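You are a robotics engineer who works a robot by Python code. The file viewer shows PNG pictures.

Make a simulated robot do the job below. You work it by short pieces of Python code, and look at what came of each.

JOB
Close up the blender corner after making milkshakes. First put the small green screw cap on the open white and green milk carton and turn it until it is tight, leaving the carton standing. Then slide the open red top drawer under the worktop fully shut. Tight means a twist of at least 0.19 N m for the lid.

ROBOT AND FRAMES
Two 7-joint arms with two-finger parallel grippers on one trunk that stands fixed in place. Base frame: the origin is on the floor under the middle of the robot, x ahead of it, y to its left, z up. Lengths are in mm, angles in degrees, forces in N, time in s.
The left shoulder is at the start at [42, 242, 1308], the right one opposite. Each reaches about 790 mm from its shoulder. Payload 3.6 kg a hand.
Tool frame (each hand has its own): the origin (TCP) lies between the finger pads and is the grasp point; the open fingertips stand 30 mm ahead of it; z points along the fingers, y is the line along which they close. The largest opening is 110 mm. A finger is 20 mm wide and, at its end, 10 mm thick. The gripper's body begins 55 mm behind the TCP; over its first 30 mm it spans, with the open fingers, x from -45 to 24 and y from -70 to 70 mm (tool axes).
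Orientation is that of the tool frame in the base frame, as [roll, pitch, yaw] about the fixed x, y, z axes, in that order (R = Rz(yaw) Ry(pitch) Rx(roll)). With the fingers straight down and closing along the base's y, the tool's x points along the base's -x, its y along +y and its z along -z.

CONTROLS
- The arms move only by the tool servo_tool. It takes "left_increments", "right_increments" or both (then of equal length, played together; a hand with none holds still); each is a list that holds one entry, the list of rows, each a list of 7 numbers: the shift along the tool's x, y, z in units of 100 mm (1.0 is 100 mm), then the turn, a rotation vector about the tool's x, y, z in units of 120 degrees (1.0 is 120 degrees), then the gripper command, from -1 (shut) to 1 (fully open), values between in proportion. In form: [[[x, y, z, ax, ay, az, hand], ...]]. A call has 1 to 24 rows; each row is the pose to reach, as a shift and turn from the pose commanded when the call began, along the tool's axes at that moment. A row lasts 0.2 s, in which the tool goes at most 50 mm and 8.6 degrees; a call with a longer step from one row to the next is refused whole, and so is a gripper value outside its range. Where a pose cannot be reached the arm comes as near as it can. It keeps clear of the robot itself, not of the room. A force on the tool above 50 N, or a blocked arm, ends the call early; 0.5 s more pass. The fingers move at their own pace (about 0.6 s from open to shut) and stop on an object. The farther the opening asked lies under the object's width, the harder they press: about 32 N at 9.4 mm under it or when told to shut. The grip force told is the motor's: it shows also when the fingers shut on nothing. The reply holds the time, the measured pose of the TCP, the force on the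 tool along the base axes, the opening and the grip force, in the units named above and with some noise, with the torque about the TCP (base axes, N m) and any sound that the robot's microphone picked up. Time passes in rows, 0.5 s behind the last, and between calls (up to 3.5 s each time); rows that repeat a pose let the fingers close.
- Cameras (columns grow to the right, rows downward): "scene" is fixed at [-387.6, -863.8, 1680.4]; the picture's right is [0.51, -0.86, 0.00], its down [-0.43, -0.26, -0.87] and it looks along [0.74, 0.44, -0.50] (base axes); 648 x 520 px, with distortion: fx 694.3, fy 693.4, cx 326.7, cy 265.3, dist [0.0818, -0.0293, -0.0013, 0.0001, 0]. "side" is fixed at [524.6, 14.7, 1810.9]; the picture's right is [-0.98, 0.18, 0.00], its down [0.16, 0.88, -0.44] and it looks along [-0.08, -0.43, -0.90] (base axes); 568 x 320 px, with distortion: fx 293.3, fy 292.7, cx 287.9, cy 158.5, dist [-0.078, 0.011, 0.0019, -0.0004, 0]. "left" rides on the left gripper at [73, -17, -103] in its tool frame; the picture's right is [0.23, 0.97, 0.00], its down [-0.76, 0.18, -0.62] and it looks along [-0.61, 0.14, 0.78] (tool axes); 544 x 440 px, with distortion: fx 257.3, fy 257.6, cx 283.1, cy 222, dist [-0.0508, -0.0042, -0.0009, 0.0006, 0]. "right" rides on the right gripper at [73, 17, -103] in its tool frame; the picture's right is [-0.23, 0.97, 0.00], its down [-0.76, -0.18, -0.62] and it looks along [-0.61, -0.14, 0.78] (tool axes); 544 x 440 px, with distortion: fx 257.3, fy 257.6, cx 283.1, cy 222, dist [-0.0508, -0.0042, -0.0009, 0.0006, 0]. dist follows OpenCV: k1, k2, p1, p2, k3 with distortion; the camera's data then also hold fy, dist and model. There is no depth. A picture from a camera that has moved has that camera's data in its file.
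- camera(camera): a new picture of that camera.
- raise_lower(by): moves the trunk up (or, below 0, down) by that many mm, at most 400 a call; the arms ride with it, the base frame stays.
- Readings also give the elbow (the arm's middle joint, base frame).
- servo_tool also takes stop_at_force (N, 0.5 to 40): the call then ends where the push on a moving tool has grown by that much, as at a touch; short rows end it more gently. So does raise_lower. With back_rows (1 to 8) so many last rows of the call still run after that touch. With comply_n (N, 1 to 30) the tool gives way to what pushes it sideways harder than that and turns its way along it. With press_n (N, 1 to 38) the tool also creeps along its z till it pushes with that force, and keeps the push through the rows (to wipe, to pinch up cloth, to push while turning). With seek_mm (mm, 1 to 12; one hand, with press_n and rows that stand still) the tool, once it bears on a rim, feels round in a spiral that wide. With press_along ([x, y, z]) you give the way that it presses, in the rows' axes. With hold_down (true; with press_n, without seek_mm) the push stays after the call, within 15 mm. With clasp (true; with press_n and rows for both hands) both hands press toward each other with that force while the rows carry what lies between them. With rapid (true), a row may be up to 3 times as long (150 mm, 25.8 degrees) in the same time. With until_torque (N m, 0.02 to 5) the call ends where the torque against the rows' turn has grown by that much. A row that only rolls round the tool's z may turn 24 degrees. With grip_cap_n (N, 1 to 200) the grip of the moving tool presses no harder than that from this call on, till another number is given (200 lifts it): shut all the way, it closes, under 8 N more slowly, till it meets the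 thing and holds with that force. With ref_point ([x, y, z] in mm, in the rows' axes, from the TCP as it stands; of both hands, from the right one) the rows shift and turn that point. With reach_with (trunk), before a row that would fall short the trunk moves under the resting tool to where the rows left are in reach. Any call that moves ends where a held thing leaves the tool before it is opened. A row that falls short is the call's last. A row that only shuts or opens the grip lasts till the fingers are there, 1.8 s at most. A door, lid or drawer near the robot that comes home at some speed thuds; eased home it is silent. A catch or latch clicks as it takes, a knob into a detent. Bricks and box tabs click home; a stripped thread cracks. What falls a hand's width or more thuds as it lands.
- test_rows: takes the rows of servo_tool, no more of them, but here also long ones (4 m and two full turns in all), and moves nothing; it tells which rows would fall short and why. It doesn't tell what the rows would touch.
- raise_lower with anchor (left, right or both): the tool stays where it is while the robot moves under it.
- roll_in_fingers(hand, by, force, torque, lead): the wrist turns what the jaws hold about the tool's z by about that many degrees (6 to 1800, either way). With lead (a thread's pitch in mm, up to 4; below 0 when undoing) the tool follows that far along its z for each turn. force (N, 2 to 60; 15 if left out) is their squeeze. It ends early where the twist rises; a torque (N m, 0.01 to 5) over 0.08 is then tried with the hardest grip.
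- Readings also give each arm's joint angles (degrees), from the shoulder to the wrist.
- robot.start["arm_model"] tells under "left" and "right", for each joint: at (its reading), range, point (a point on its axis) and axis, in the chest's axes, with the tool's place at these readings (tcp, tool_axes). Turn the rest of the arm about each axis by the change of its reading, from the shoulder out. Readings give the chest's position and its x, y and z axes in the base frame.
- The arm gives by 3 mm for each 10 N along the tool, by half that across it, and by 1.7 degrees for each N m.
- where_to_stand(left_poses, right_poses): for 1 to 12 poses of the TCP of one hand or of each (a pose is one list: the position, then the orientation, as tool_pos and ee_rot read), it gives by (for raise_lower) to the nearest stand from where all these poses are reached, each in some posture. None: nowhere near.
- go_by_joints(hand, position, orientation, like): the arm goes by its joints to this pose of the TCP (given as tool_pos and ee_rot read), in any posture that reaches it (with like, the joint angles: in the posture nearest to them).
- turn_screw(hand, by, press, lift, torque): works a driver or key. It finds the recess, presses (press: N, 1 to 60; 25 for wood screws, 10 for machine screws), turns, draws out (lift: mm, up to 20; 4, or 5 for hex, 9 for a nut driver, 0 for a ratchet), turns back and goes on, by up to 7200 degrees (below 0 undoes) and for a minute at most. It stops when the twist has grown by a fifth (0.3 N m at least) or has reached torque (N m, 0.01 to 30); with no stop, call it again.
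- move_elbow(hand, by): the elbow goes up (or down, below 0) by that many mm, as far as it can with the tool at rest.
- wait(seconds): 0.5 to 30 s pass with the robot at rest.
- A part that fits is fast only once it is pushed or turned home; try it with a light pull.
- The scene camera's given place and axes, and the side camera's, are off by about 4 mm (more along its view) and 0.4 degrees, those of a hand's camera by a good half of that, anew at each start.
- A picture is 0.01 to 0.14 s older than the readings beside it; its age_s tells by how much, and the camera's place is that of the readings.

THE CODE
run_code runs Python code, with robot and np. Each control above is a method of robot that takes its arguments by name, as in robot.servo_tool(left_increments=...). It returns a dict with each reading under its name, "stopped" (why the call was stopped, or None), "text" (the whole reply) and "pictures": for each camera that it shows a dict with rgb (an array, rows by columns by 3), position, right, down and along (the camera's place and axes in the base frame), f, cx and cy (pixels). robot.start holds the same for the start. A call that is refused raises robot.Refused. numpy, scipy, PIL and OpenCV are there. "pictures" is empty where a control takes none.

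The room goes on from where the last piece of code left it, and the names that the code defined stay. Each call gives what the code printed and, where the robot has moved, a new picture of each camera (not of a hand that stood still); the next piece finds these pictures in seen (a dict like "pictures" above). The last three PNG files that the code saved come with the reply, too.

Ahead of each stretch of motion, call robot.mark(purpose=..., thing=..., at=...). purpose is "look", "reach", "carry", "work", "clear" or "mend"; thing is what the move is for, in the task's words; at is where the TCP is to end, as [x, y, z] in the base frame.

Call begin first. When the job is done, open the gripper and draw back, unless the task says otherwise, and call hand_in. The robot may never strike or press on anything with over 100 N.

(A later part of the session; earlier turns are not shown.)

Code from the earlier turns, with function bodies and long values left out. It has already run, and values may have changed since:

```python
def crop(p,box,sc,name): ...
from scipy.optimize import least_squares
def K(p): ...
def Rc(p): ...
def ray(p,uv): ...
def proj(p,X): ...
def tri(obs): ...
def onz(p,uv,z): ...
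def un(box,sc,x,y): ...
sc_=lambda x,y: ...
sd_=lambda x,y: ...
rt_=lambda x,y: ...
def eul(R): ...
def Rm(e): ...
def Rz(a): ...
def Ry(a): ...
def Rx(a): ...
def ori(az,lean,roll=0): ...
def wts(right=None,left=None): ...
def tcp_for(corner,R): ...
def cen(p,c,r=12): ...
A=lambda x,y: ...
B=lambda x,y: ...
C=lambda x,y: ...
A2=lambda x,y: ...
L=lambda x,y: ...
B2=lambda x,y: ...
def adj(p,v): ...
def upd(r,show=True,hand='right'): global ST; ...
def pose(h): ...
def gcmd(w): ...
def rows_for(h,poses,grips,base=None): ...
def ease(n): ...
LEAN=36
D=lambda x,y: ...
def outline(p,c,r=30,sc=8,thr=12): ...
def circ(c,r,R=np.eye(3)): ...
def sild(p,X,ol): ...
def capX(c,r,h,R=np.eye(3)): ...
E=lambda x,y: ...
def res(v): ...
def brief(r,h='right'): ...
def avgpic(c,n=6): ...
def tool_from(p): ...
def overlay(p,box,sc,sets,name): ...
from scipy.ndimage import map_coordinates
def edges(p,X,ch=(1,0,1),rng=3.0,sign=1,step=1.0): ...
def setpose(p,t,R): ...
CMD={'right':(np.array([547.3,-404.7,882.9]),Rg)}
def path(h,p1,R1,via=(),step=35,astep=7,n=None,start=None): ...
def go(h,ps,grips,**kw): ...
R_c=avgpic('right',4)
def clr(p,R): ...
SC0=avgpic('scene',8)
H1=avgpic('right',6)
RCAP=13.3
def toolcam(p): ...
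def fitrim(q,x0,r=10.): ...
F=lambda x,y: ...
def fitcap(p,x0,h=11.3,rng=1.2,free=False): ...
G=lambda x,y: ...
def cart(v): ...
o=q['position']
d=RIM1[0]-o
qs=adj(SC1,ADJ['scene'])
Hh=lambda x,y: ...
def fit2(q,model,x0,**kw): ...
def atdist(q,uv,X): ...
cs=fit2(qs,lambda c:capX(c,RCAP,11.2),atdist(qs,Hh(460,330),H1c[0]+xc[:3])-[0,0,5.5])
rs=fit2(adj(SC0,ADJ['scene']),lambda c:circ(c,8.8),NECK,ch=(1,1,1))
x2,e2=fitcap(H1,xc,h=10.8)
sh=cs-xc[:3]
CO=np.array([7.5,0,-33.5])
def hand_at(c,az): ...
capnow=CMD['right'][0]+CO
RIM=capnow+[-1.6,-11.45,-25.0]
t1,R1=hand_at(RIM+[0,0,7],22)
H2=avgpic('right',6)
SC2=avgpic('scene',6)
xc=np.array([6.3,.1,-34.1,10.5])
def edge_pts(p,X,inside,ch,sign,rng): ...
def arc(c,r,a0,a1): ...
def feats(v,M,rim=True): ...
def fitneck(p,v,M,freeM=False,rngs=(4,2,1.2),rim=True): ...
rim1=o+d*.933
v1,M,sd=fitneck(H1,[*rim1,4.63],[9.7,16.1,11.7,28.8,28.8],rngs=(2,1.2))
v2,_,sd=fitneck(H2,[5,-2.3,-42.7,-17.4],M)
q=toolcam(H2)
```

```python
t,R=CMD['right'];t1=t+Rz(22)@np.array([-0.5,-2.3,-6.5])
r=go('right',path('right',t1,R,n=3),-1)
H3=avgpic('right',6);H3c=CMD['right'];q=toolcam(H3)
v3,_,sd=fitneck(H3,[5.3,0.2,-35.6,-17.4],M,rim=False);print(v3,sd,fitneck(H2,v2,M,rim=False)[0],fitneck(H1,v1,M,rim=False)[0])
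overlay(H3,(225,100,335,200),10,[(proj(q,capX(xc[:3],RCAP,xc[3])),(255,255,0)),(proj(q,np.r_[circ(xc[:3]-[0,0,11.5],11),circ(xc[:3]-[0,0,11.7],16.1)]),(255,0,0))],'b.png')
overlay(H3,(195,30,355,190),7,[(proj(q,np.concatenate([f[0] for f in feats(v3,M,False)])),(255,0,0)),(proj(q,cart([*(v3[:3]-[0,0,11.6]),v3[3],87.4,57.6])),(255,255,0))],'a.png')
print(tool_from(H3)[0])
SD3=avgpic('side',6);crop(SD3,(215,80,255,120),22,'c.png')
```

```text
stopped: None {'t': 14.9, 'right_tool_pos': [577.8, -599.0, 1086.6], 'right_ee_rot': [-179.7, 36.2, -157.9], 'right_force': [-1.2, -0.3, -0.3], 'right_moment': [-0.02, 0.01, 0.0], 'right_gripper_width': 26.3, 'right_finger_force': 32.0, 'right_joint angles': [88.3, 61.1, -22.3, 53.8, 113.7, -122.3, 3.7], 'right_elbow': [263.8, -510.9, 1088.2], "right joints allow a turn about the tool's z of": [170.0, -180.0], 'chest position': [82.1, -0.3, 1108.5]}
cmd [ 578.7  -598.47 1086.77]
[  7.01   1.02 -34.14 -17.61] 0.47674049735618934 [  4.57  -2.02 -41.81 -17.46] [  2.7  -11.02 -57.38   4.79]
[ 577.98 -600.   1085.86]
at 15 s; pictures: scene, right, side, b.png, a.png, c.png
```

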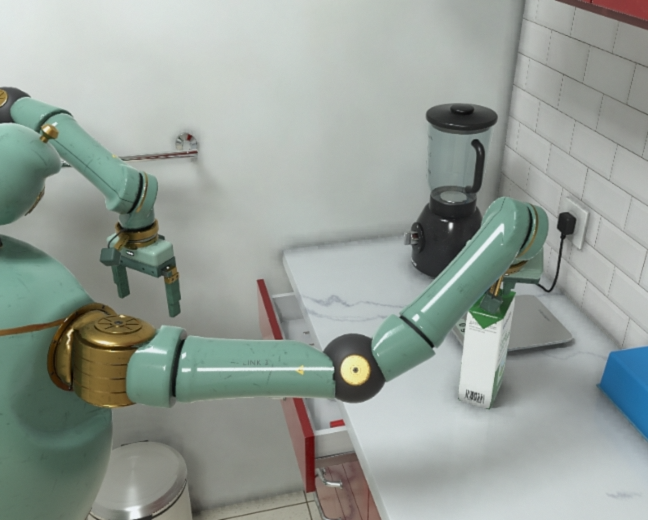

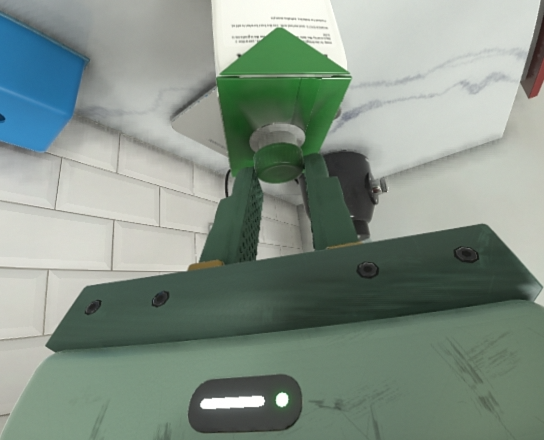

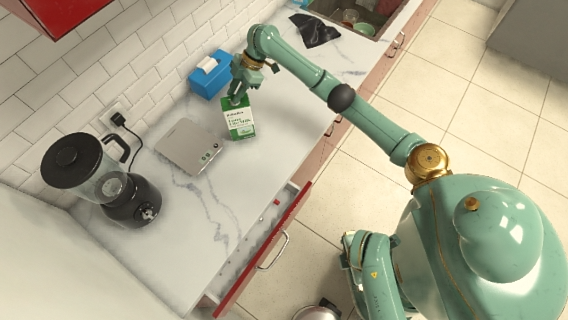

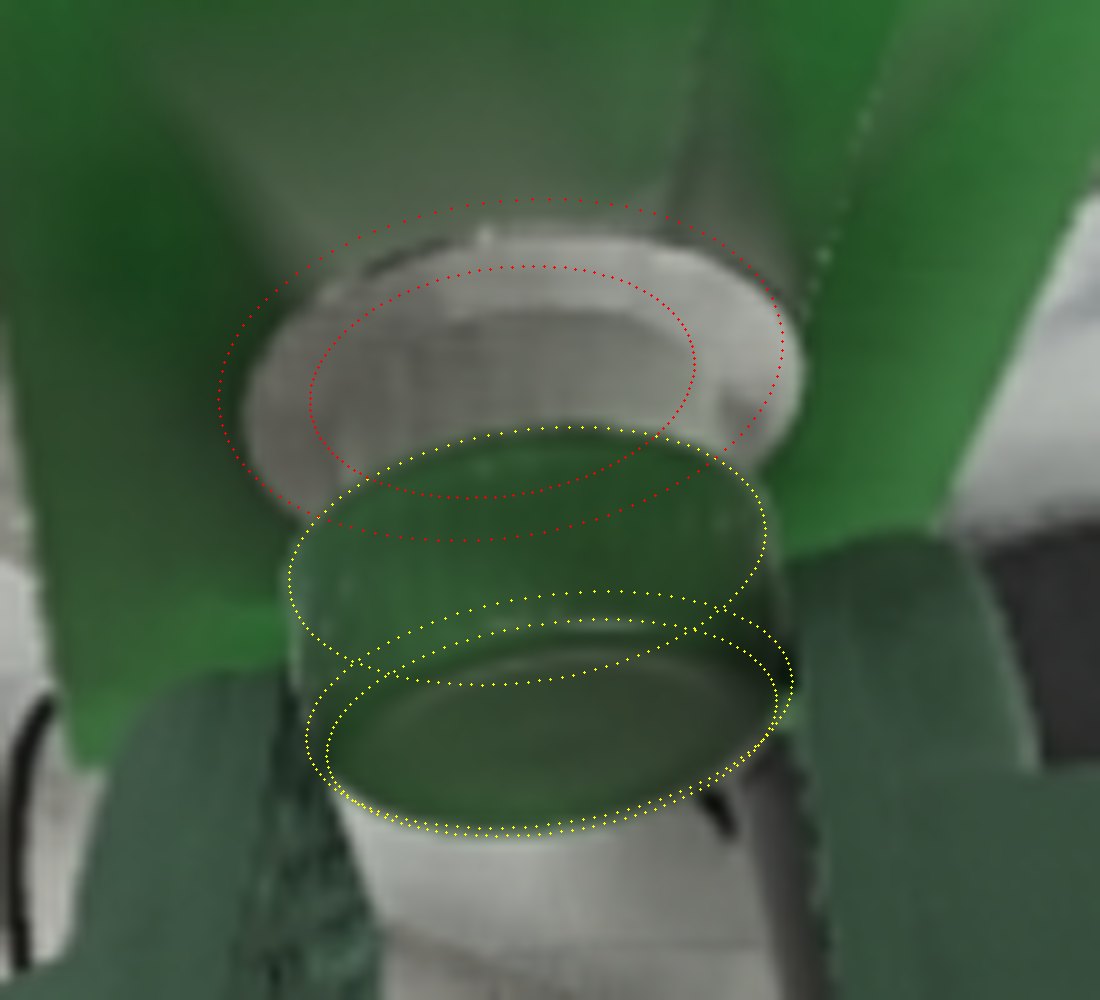

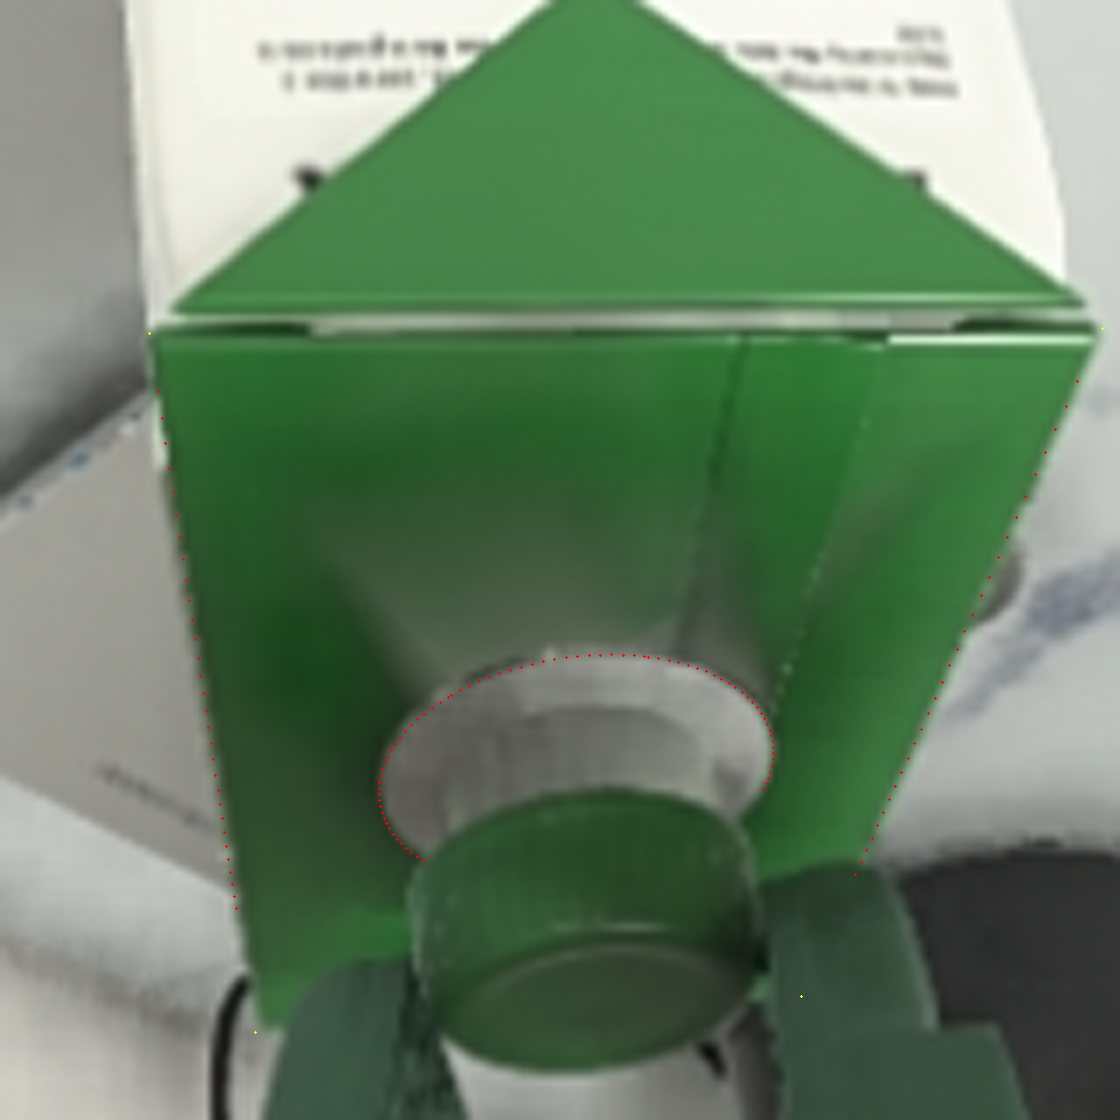

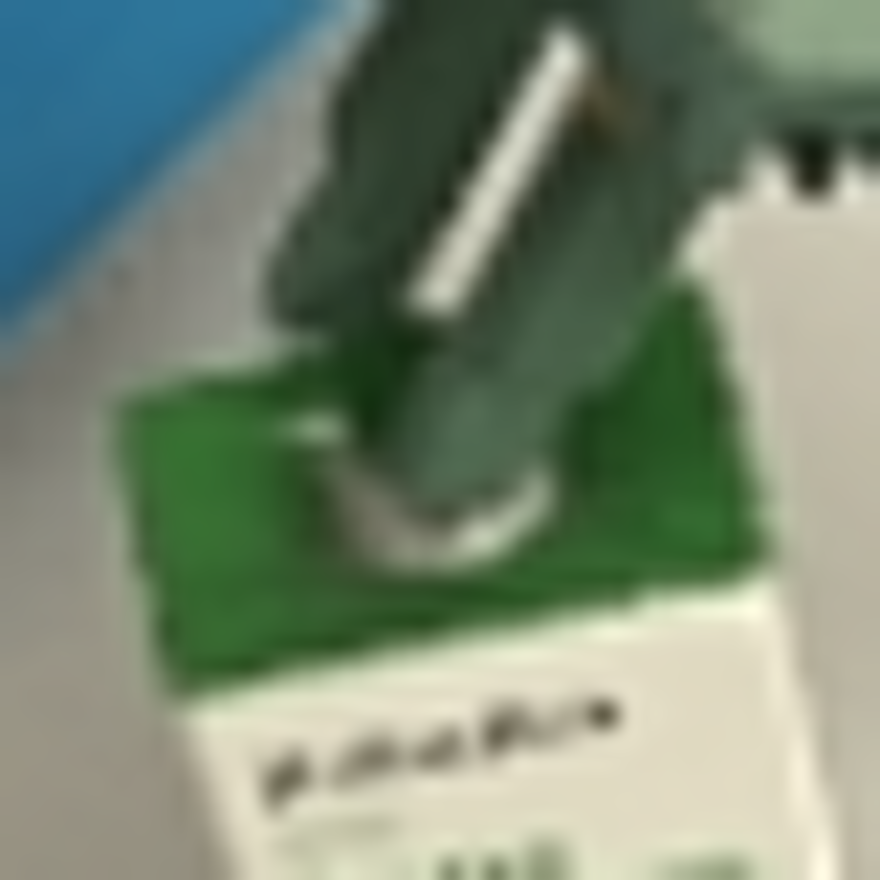

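```python
t,R=CMD['right'];t1=t+Rz(22)@np.array([1.2,0.7,0])
ps=[(t1,R)]+[(t1-[0,0,z],R) for z in np.arange(0.8,8.1,0.9)]
r=go('right',ps,-1,stop_at_force=3)
print(r['text'][:300])
def look(v0,name='a.png',n=4):
    H=avgpic('right',n);q=toolcam(H);v,_,sd=fitneck(H,v0,M,rim=False,rngs=(6,3,1.5));print('neck',v,sd,'tcp by cam',tool_from(H)[0])
    overlay(H,(210,90,350,210),8,[(proj(q,capX(xc[:3],RCAP,xc[3]))[::3],(255,255,0)),(proj(q,np.concatenate([f[0] for f in feats(v,M,False)])),(255,0,0))],name);return H,v
H4,v4=look([5.8,0.2,-34.1+(1086.3-r['right_tool_pos'][2]),-17.5])
```

```text
stopped: stopped in row 10 (right hand): the force on the tool changed by as much as was asked; the commanded pose now lies on the row's line, as far along as the tool got {'t': 17.6, 'right_tool_pos': [579.5, -597.1, 1081.7], 'right_ee_rot': [-179.8, 36.2, -157.9], 'right_force': [-2.1, 0.7, 1.4], 'right_moment': [0.02, 0.06, 0.01], 'right_gripper_width': 26.3, 'right_finger_force': 32.5, 'right_joint angles': [87.3, 61.0, -22.1, 54.0, 113.3, -121.3, 3.1], 'right_elbow': [264.1, -510.8, 1088.6], "right joints allow a turn about the tool's z of": [170.0, -180.0], 'chest position': [81.8, -0.1, 1108.6], 'stopped in row 10 (right hand)': "the force on the tool changed by as much as was asked; the commanded pose now lies on the row's line, as far along as the tool got"}
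cmd [ 579.5 -597.1 1081.7]
t: 17.6
left_tool_pos: [345.1, -47.2, 1016.7]
left_ee_rot: [179.9, -0.1, -180.0]
left_force: [-0.5, -0.3, 0.5]
left_moment: [-0.04, 0.02, -0.03]
left_gripper_width: 110.0
left_finger_force: 0.1
left_joint angles: [139.6, 3.3, -101.8, 110.2, 147.3, -84.2, 121.6]
left_elbow: [357.0, 228.8, 1285.4]
rig
neck [  4.65   0.45 -28.71 -17.85] 0.5704323028887996 tcp by cam [ 580.4  -598.18 1081.41]
at 18 s; pictures: scene, right, side, a.png
```

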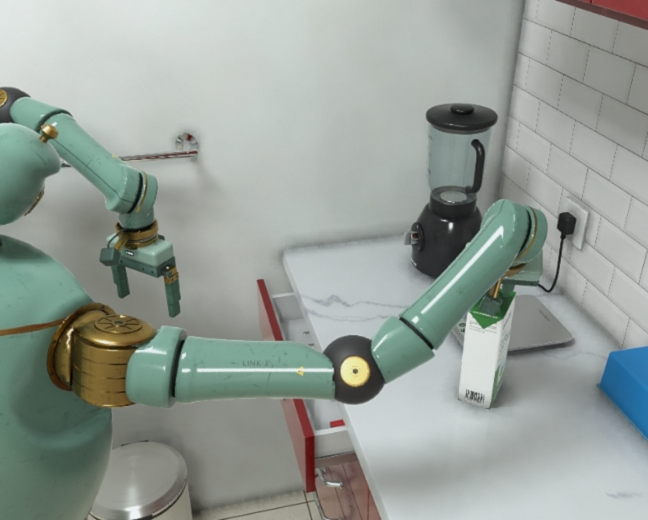

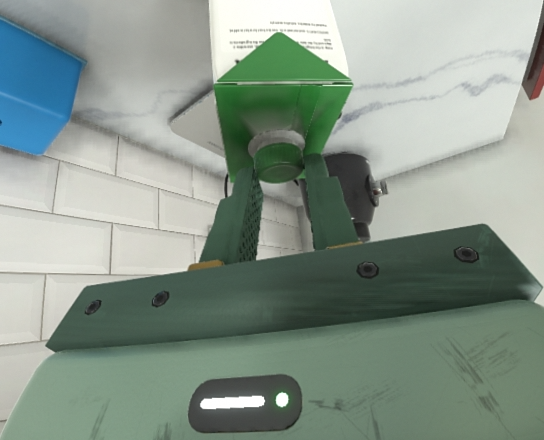

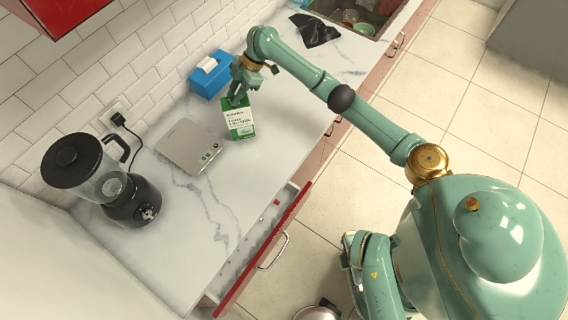

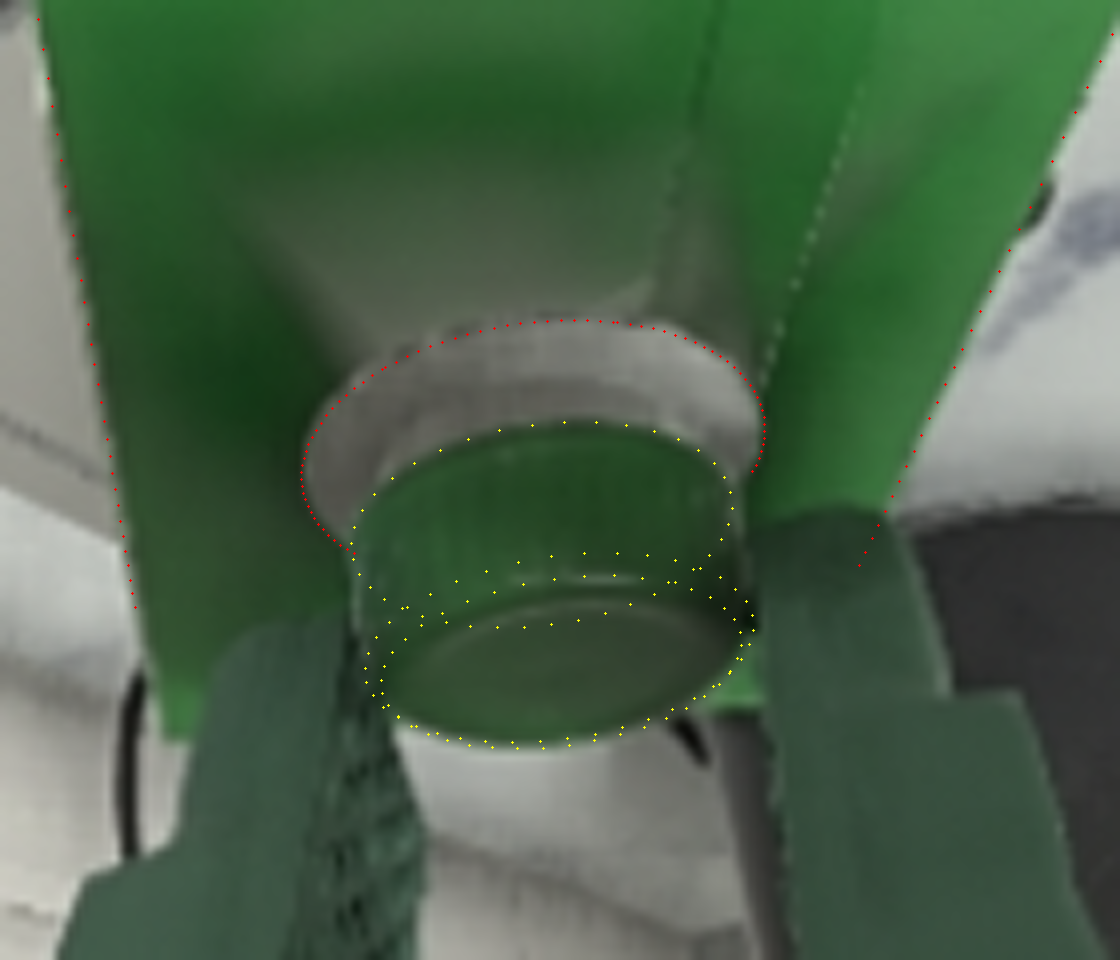

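```python
AZ=22.
def stroke(by,press,tq,rate=7.0,ax=9.3,soft=True):
    global AZ
    R0=ori(0,LEAN);dn=R0.T@np.array([0,0,-1.]);ref=R0.T@np.array([ax,0,-27.])
    n=int(np.ceil(by/rate))+(1 if soft else 0);w=np.ones(n)
    if soft: w[0]=w[-1]=.5
    a=np.cumsum(w)/w.sum()*by
    rows=[[0.,0.,0.,*map(float,dn*x/120),-1.] for x in a]
    r=upd(robot.servo_tool(right_increments=[rows],ref_point=[float(v) for v in ref],press_n=press,press_along=[float(v) for v in dn],until_torque=tq),False)
    brief(r);p,R=pose('right');AZ=np.degrees(np.arctan2(R[1,2],R[0,2]));CMD['right']=(p,R)
    print('az',AZ,'axis',p+Rz(AZ)@[ax,0,0],'torque on axis',(np.array(r['right_moment'])+np.cross(-(Rz(AZ)@[ax,0,-27]),r['right_force']))[2]);return r
robot.mark(purpose='work',thing='small green screw cap',at=[587.,-585.,1079.])
r=stroke(40,8,0.14)
H5,v5=look([*v4[:3],4.5-AZ])
```

```text
stopped: None {'t': 19.4, 'right_tool_pos': [579.3, -590.4, 1081.7], 'right_ee_rot': [-179.6, 36.4, 162.3], 'right_force': [1.4, -1.8, 7.5], 'right_moment': [-0.25, -0.04, 0.01], 'right_gripper_width': 26.2, 'right_finger_force': 32.3, 'right_joint angles': [79.1, 67.4, -28.3, 78.2, 94.9, -110.1, 49.4], 'right_elbow': [230.1, -523.5, 1075.6], "right joints allow a turn about the tool's z of": [120.0, -220.0], 'chest position': [81.6, 0.2, 1108.6]}
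az -18.374039964492862 axis [ 588.13 -593.33 1081.7 ] torque on axis 11.792424482586425
neck [  5.23   0.24 -28.63  22.66] 0.6275630461442409 tcp by cam [ 579.31 -591.2  1080.85]
at 19 s; pictures: scene, right, side, a.png
```

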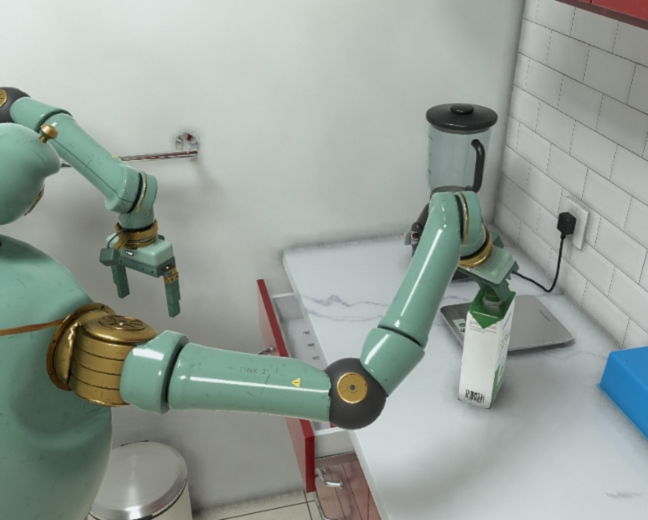

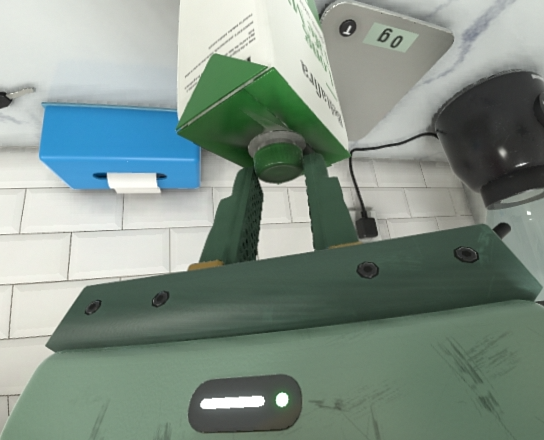

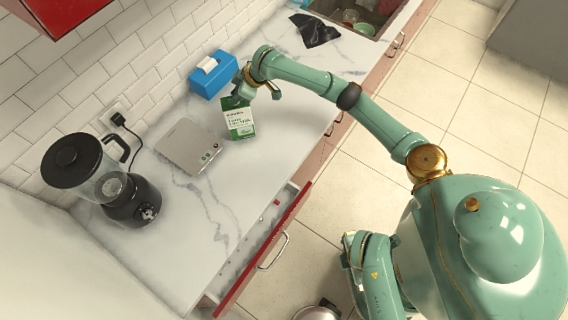

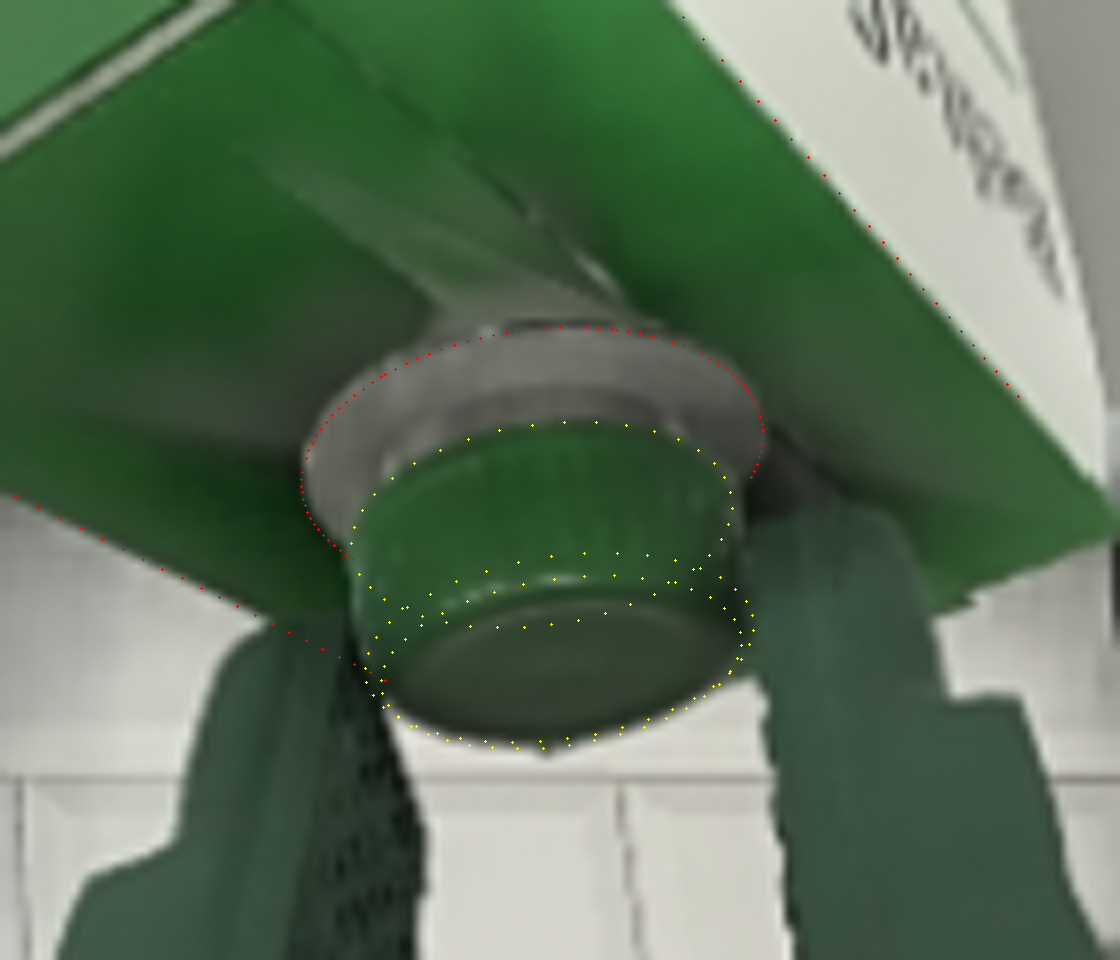

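```python
def stroke(by,press,tq,rate=7.0,ax=9.3,soft=True):
    global AZ
    R0=ori(0,LEAN);dn=R0.T@np.array([0,0,-1.]);ref=R0.T@np.array([ax,0,-27.])
    n=int(np.ceil(by/rate))+(1 if soft else 0);w=np.ones(n)
    if soft: w[0]=w[-1]=.5
    a=np.cumsum(w)/w.sum()*by
    rows=[[0.,0.,0.,*map(float,dn*x/120),-1.] for x in a]
    r=upd(robot.servo_tool(right_increments=[rows],ref_point=[float(v) for v in ref],press_n=press,press_along=[float(v) for v in dn],until_torque=tq),False)
    brief(r);p,R=pose('right');AZ=np.degrees(np.arctan2(R[1,2],R[0,2]));CMD['right']=(p,R)
    print('az',AZ,'axis',p+Rz(AZ)@[ax,0,0],'torque at cap',(np.array(r['right_moment'])+np.cross(-(Rz(AZ)@[ax,0,-27])/1000,r['right_force'])));return r
r=stroke(64,7,0.14)
H6,v6=look([*v5[:3],4.5-AZ])
SC6=avgpic('scene',4);crop(SC6,(440,260,540,420),6,'b.png');crop(SC0,(440,260,540,420),6,'c.png')
```

```text
stopped: None {'t': 22.1, 'right_tool_pos': [587.4, -584.4, 1080.1], 'right_ee_rot': [-179.9, 36.3, 98.3], 'right_force': [0.1, 0.3, 6.6], 'right_moment': [-0.15, 0.21, 0.01], 'right_gripper_width': 26.2, 'right_finger_force': 32.3, 'right_joint angles': [94.5, 49.8, -44.1, 64.0, 85.9, -149.1, 128.6], 'right_elbow': [318.2, -466.6, 1093.8], "right joints allow a turn about the tool's z of": [40.0, -300.0], 'chest position': [81.8, 0.3, 1108.6]}
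az -81.86891484076061 axis [ 588.72 -593.61 1080.1 ] torque at cap [-0.1   0.22  0.01]
neck [  8.57  -0.42 -30.32  85.71] 0.7140756667813599 tcp by cam [ 587.41 -585.38 1079.74]
at 22 s; pictures: scene, right, side, a.png, b.png, c.png
```

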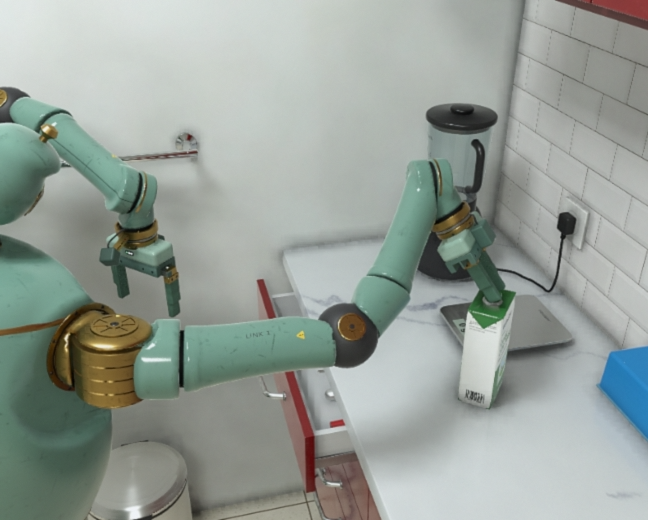

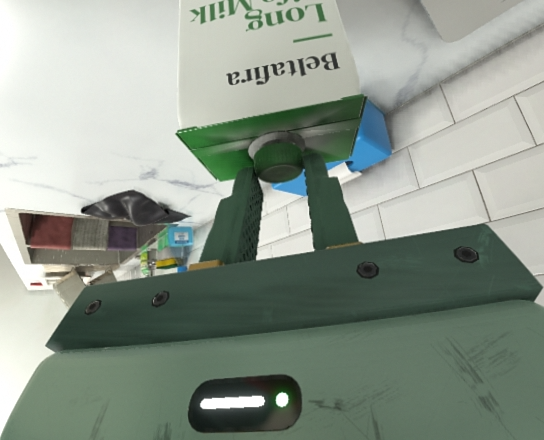

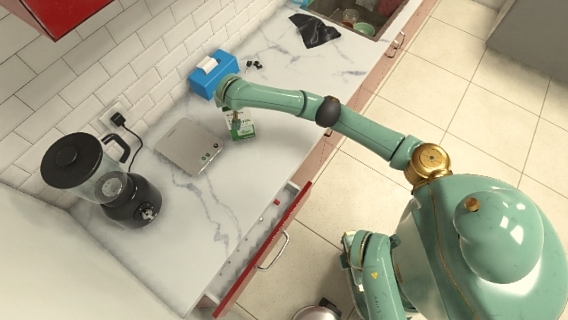

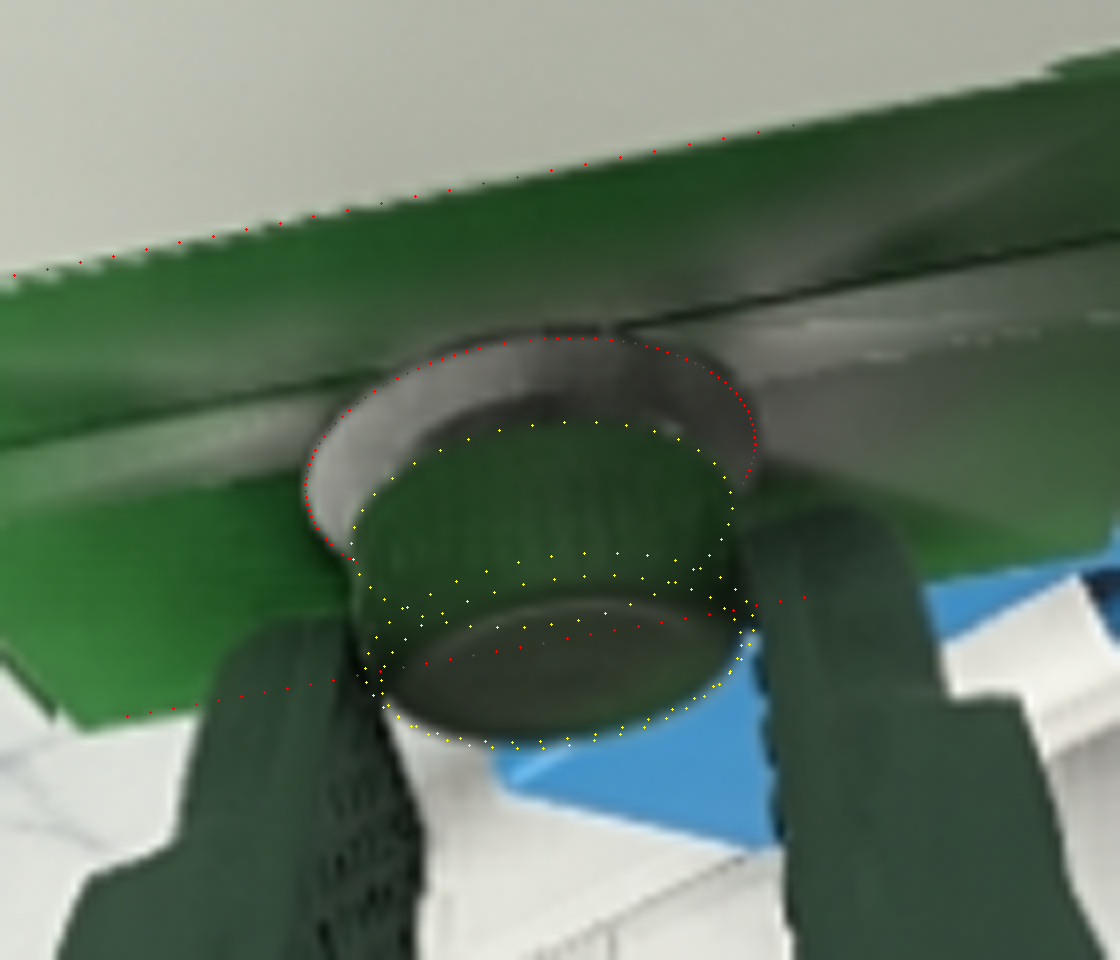

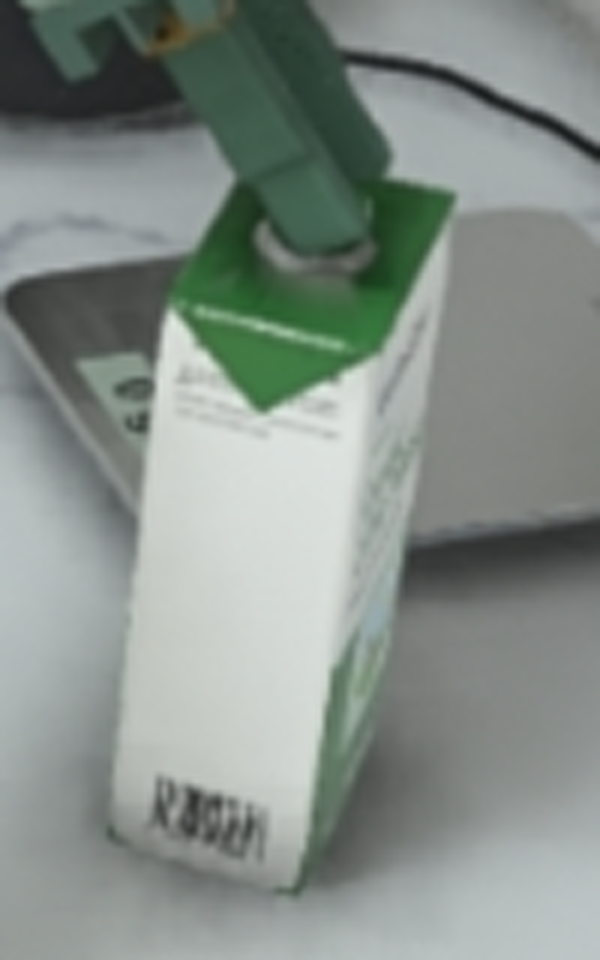

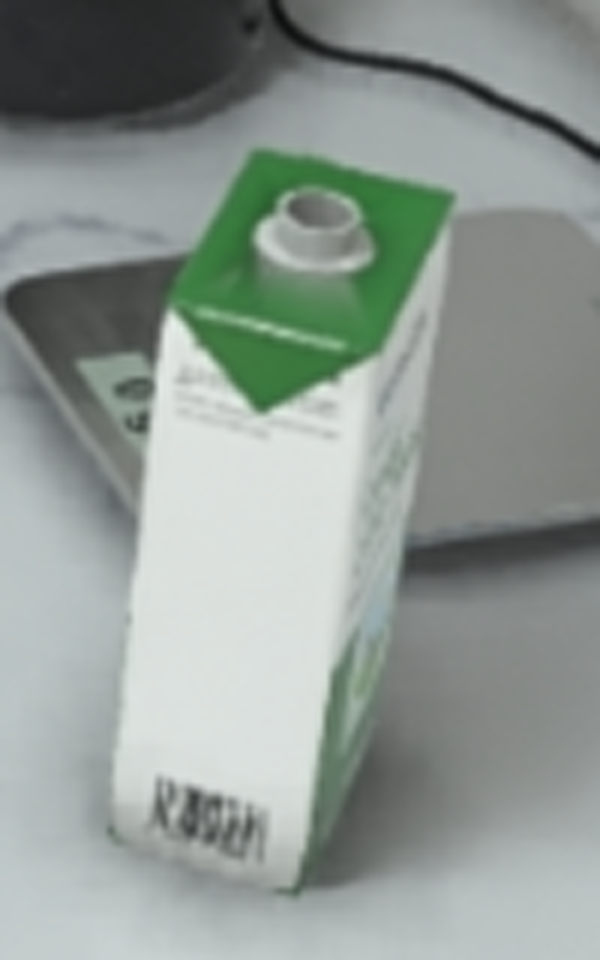

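```python
def back(by,up=1.6,w=39,rate=8.3,ax=9.3,shift=(0,0)):
    global AZ
    R0=ori(0,LEAN);dn=R0.T@np.array([0,0,-1.]);ref=R0.T@np.array([ax,0,-27.])
    n=int(np.ceil(by/rate))+1;ww=np.ones(n);ww[0]=ww[-1]=.5;a=np.cumsum(ww)/ww.sum()
    u=-dn*up/100;sh=ori(AZ,LEAN).T@np.array([*shift,0.])/100
    rows=[[*map(float,u),0.,0.,0.,gcmd(w)]]*2+[[*map(float,u+sh*x),*map(float,-dn*x*by/120),gcmd(w)] for x in a]
    r=upd(robot.servo_tool(right_increments=[rows],ref_point=[float(v) for v in ref]),False)
    brief(r);p,R=pose('right');AZ=np.degrees(np.arctan2(R[1,2],R[0,2]));CMD['right']=(p,R);print('az',AZ,'axis',p+Rz(AZ)@[ax,0,0]);return r
r=back(104)
H7,v7=look([5,0.3,-27.7,4.5-AZ])
```

```text
stopped: None {'t': 25.7, 'right_tool_pos': [580.3, -596.8, 1079.0], 'right_ee_rot': [180.0, 36.2, -157.9], 'right_force': [0.2, -0.1, -0.5], 'right_moment': [-0.04, -0.01, -0.01], 'right_gripper_width': 39.0, 'right_finger_force': 0.0, 'right_joint angles': [86.9, 61.3, -22.3, 54.2, 113.6, -120.7, 2.8], 'right_elbow': [260.7, -508.8, 1087.0], "right joints allow a turn about the tool's z of": [170.0, -180.0], 'chest position': [82.0, -0.3, 1108.6]}
az 22.100000000000023 axis [ 588.92 -593.3  1079.  ]
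neck [  4.47   0.58 -26.31 -17.76] 0.5611758132007791 tcp by cam [ 579.85 -597.22 1078.75]
at 26 s; pictures: scene, right, side, a.png
```

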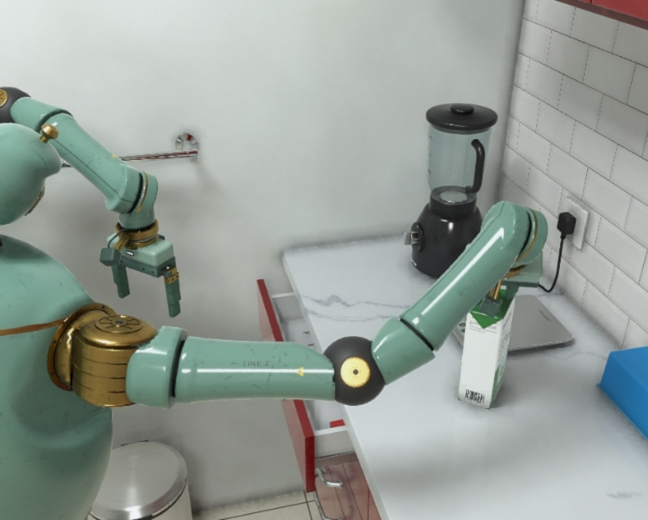

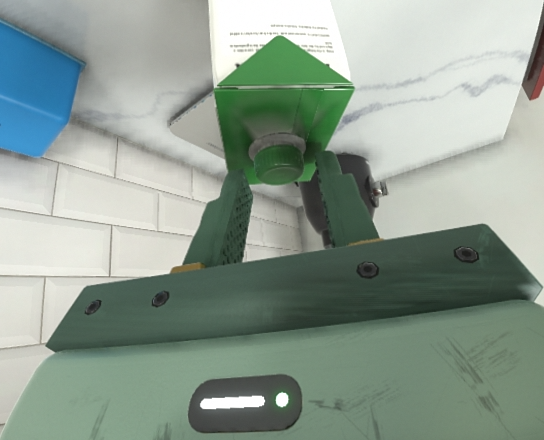

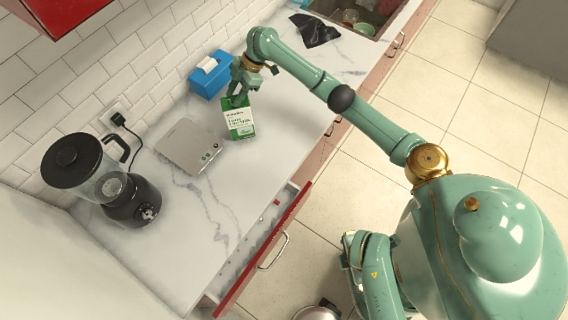

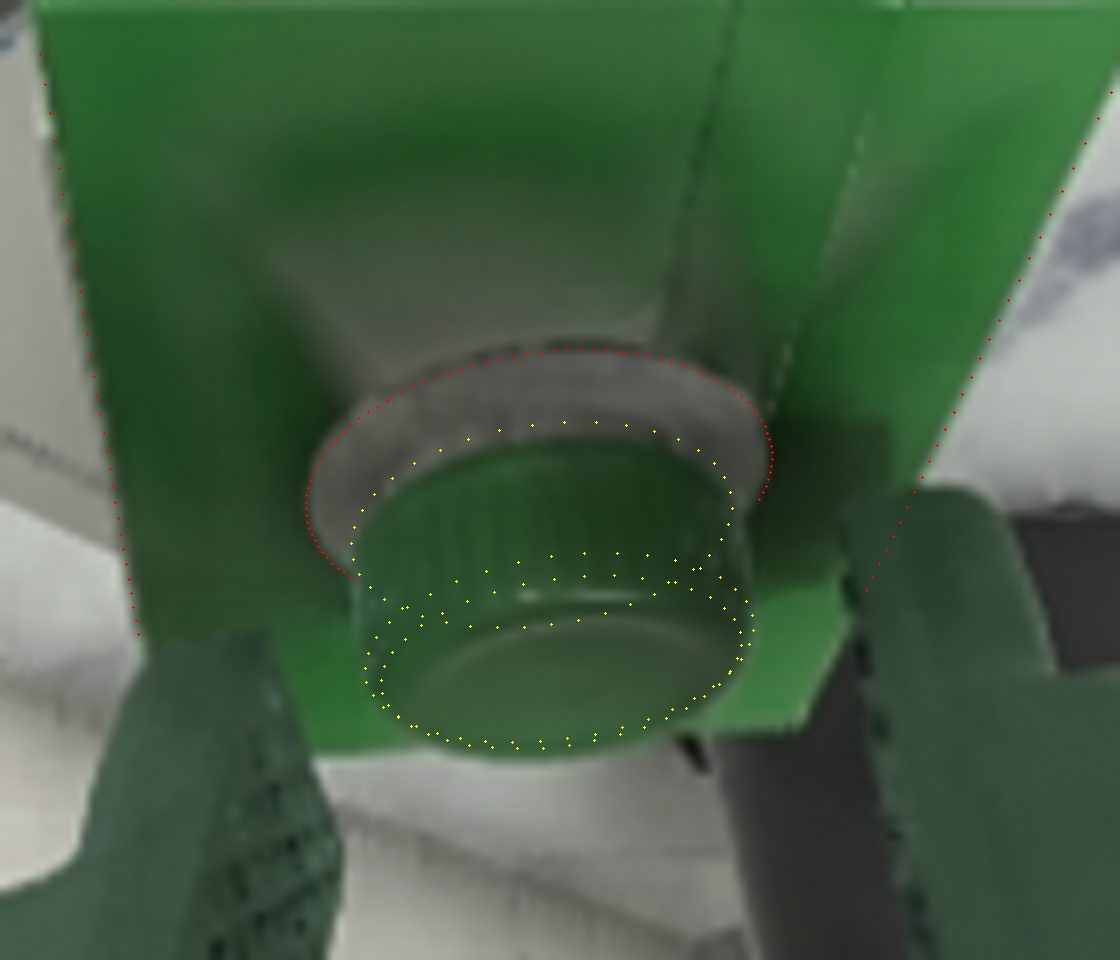

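```python
def shut(d=(0,0,0)):
    u=ori(0,LEAN).T@np.array(d,float)/100
    r=upd(robot.servo_tool(right_increments=[[[*map(float,u),0,0,0,-1.]]]),False);print('shut',r['stopped'],r['right_gripper_width'],r['right_finger_force'],r['right_force'],r['right_moment']);return r
r=shut()
if not r['stopped'] and 24<r['right_gripper_width']<28:
    r=stroke(104,8,0.14,rate=7.5)
    H8,v8=look([6,0,-27,4.3-AZ])
```

```text
shut None 26.2 32.4 [-1.1, 1.6, 0.6] [0.08, 0.06, 0.02]
stopped: None {'t': 29.6, 'right_tool_pos': [587.6, -584.3, 1078.1], 'right_ee_rot': [179.3, 36.2, 97.7], 'right_force': [0.3, -1.0, 8.2], 'right_moment': [-0.02, -0.19, 0.0], 'right_gripper_width': 26.2, 'right_finger_force': 32.0, 'right_joint angles': [94.0, 50.3, -44.1, 64.7, 85.5, -147.8, 128.3], 'right_elbow': [315.6, -469.3, 1091.1], "right joints allow a turn about the tool's z of": [40.0, -300.0], 'chest position': [81.7, 0.2, 1108.6]}
az -81.11488608607296 axis [ 589.04 -593.49 1078.1 ] torque at cap [ 0.08 -0.17 -0.  ]
neck [  7.04  -0.42 -27.58  86.41] 0.7047542995692825 tcp by cam [ 587.84 -584.54 1078.67]
at 30 s; pictures: scene, right, side, a.png
```

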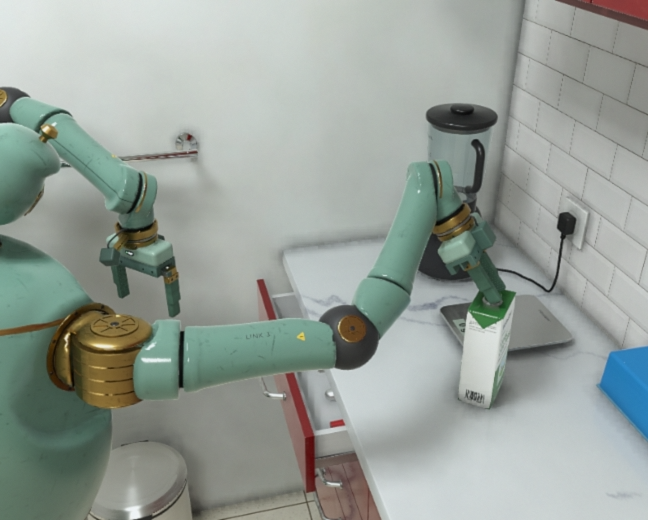

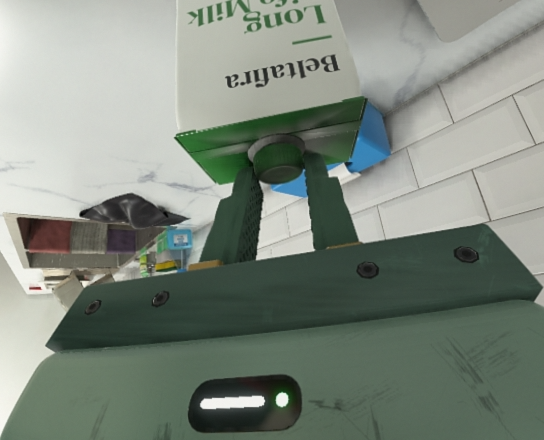

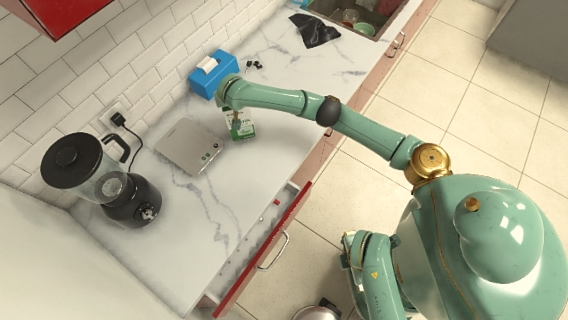

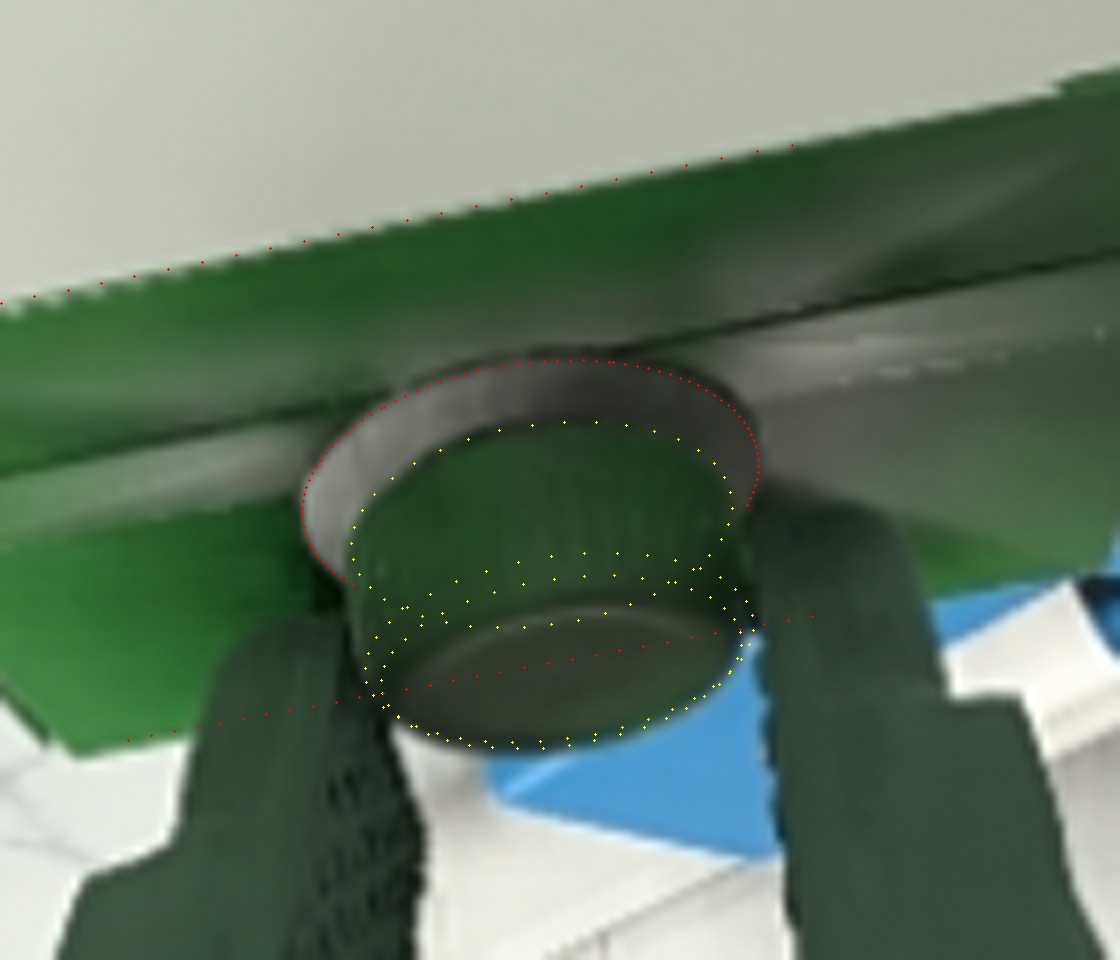

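```python
r=back(104,up=2.6)
H9,v9=look([4.6,0.4,-25.5,4.3-AZ],'b.png')
if abs(v9[1]-0.2)<1.2 and not r['stopped']:
    r=shut()
    if not r['stopped'] and 24<r['right_gripper_width']<28:
        r=stroke(104,15,0.16,rate=6)
        H10,v10=look([6.5,0,-26,4.3-AZ])
```

```text
stopped: None {'t': 33.2, 'right_tool_pos': [580.5, -598.7, 1075.5], 'right_ee_rot': [-180.0, 36.3, -157.8], 'right_force': [-0.2, 0.5, 0.1], 'right_moment': [0.03, 0.0, -0.01], 'right_gripper_width': 39.1, 'right_finger_force': 0.1, 'right_joint angles': [86.3, 61.5, -22.3, 54.3, 113.7, -120.0, 2.3], 'right_elbow': [258.2, -511.9, 1084.0], "right joints allow a turn about the tool's z of": [170.0, -180.0], 'chest position': [82.0, -0.3, 1108.6]}
az 22.19999999999999 axis [ 589.11 -595.19 1075.5 ]
neck [  3.88   1.11 -23.58 -18.31] 0.756434128124337 tcp by cam [ 579.85 -597.99 1076.98]
shut None 26.2 32.1 [-1.6, 0.7, -0.3] [-0.02, -0.01, 0.03]
stopped: stopped in row 12 (right hand): the torque grew by the amount asked; the commanded pose is now the measured one {'t': 36.8, 'right_tool_pos': [579.3, -587.4, 1075.1], 'right_ee_rot': [179.9, 36.8, 140.2], 'right_force': [-1.6, 0.9, 2.1], 'right_moment': [-0.02, 0.11, -0.06], 'right_gripper_width': 26.2, 'right_finger_force': 32.3, 'right_joint angles': [81.8, 64.9, -34.0, 81.6, 87.3, -118.4, 77.4], 'right_elbow': [245.3, -516.7, 1072.4], "right joints allow a turn about the tool's z of": [90.0, -250.0], 'chest position': [81.7, -0.1, 1108.4], 'stopped in row 12 (right hand)': 'the torque grew by the amount asked; the commanded pose is now the measured one'}
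az -39.63306197149122 axis [ 586.46 -593.33 1075.1 ] torque at cap [-0.03  0.08 -0.06]
neck [  6.     0.09 -24.25  36.01] 0.6921036358368151 tcp by cam [ 580.55 -588.55 1074.49]
at 37 s; pictures: scene, right, side, b.png, a.png
```

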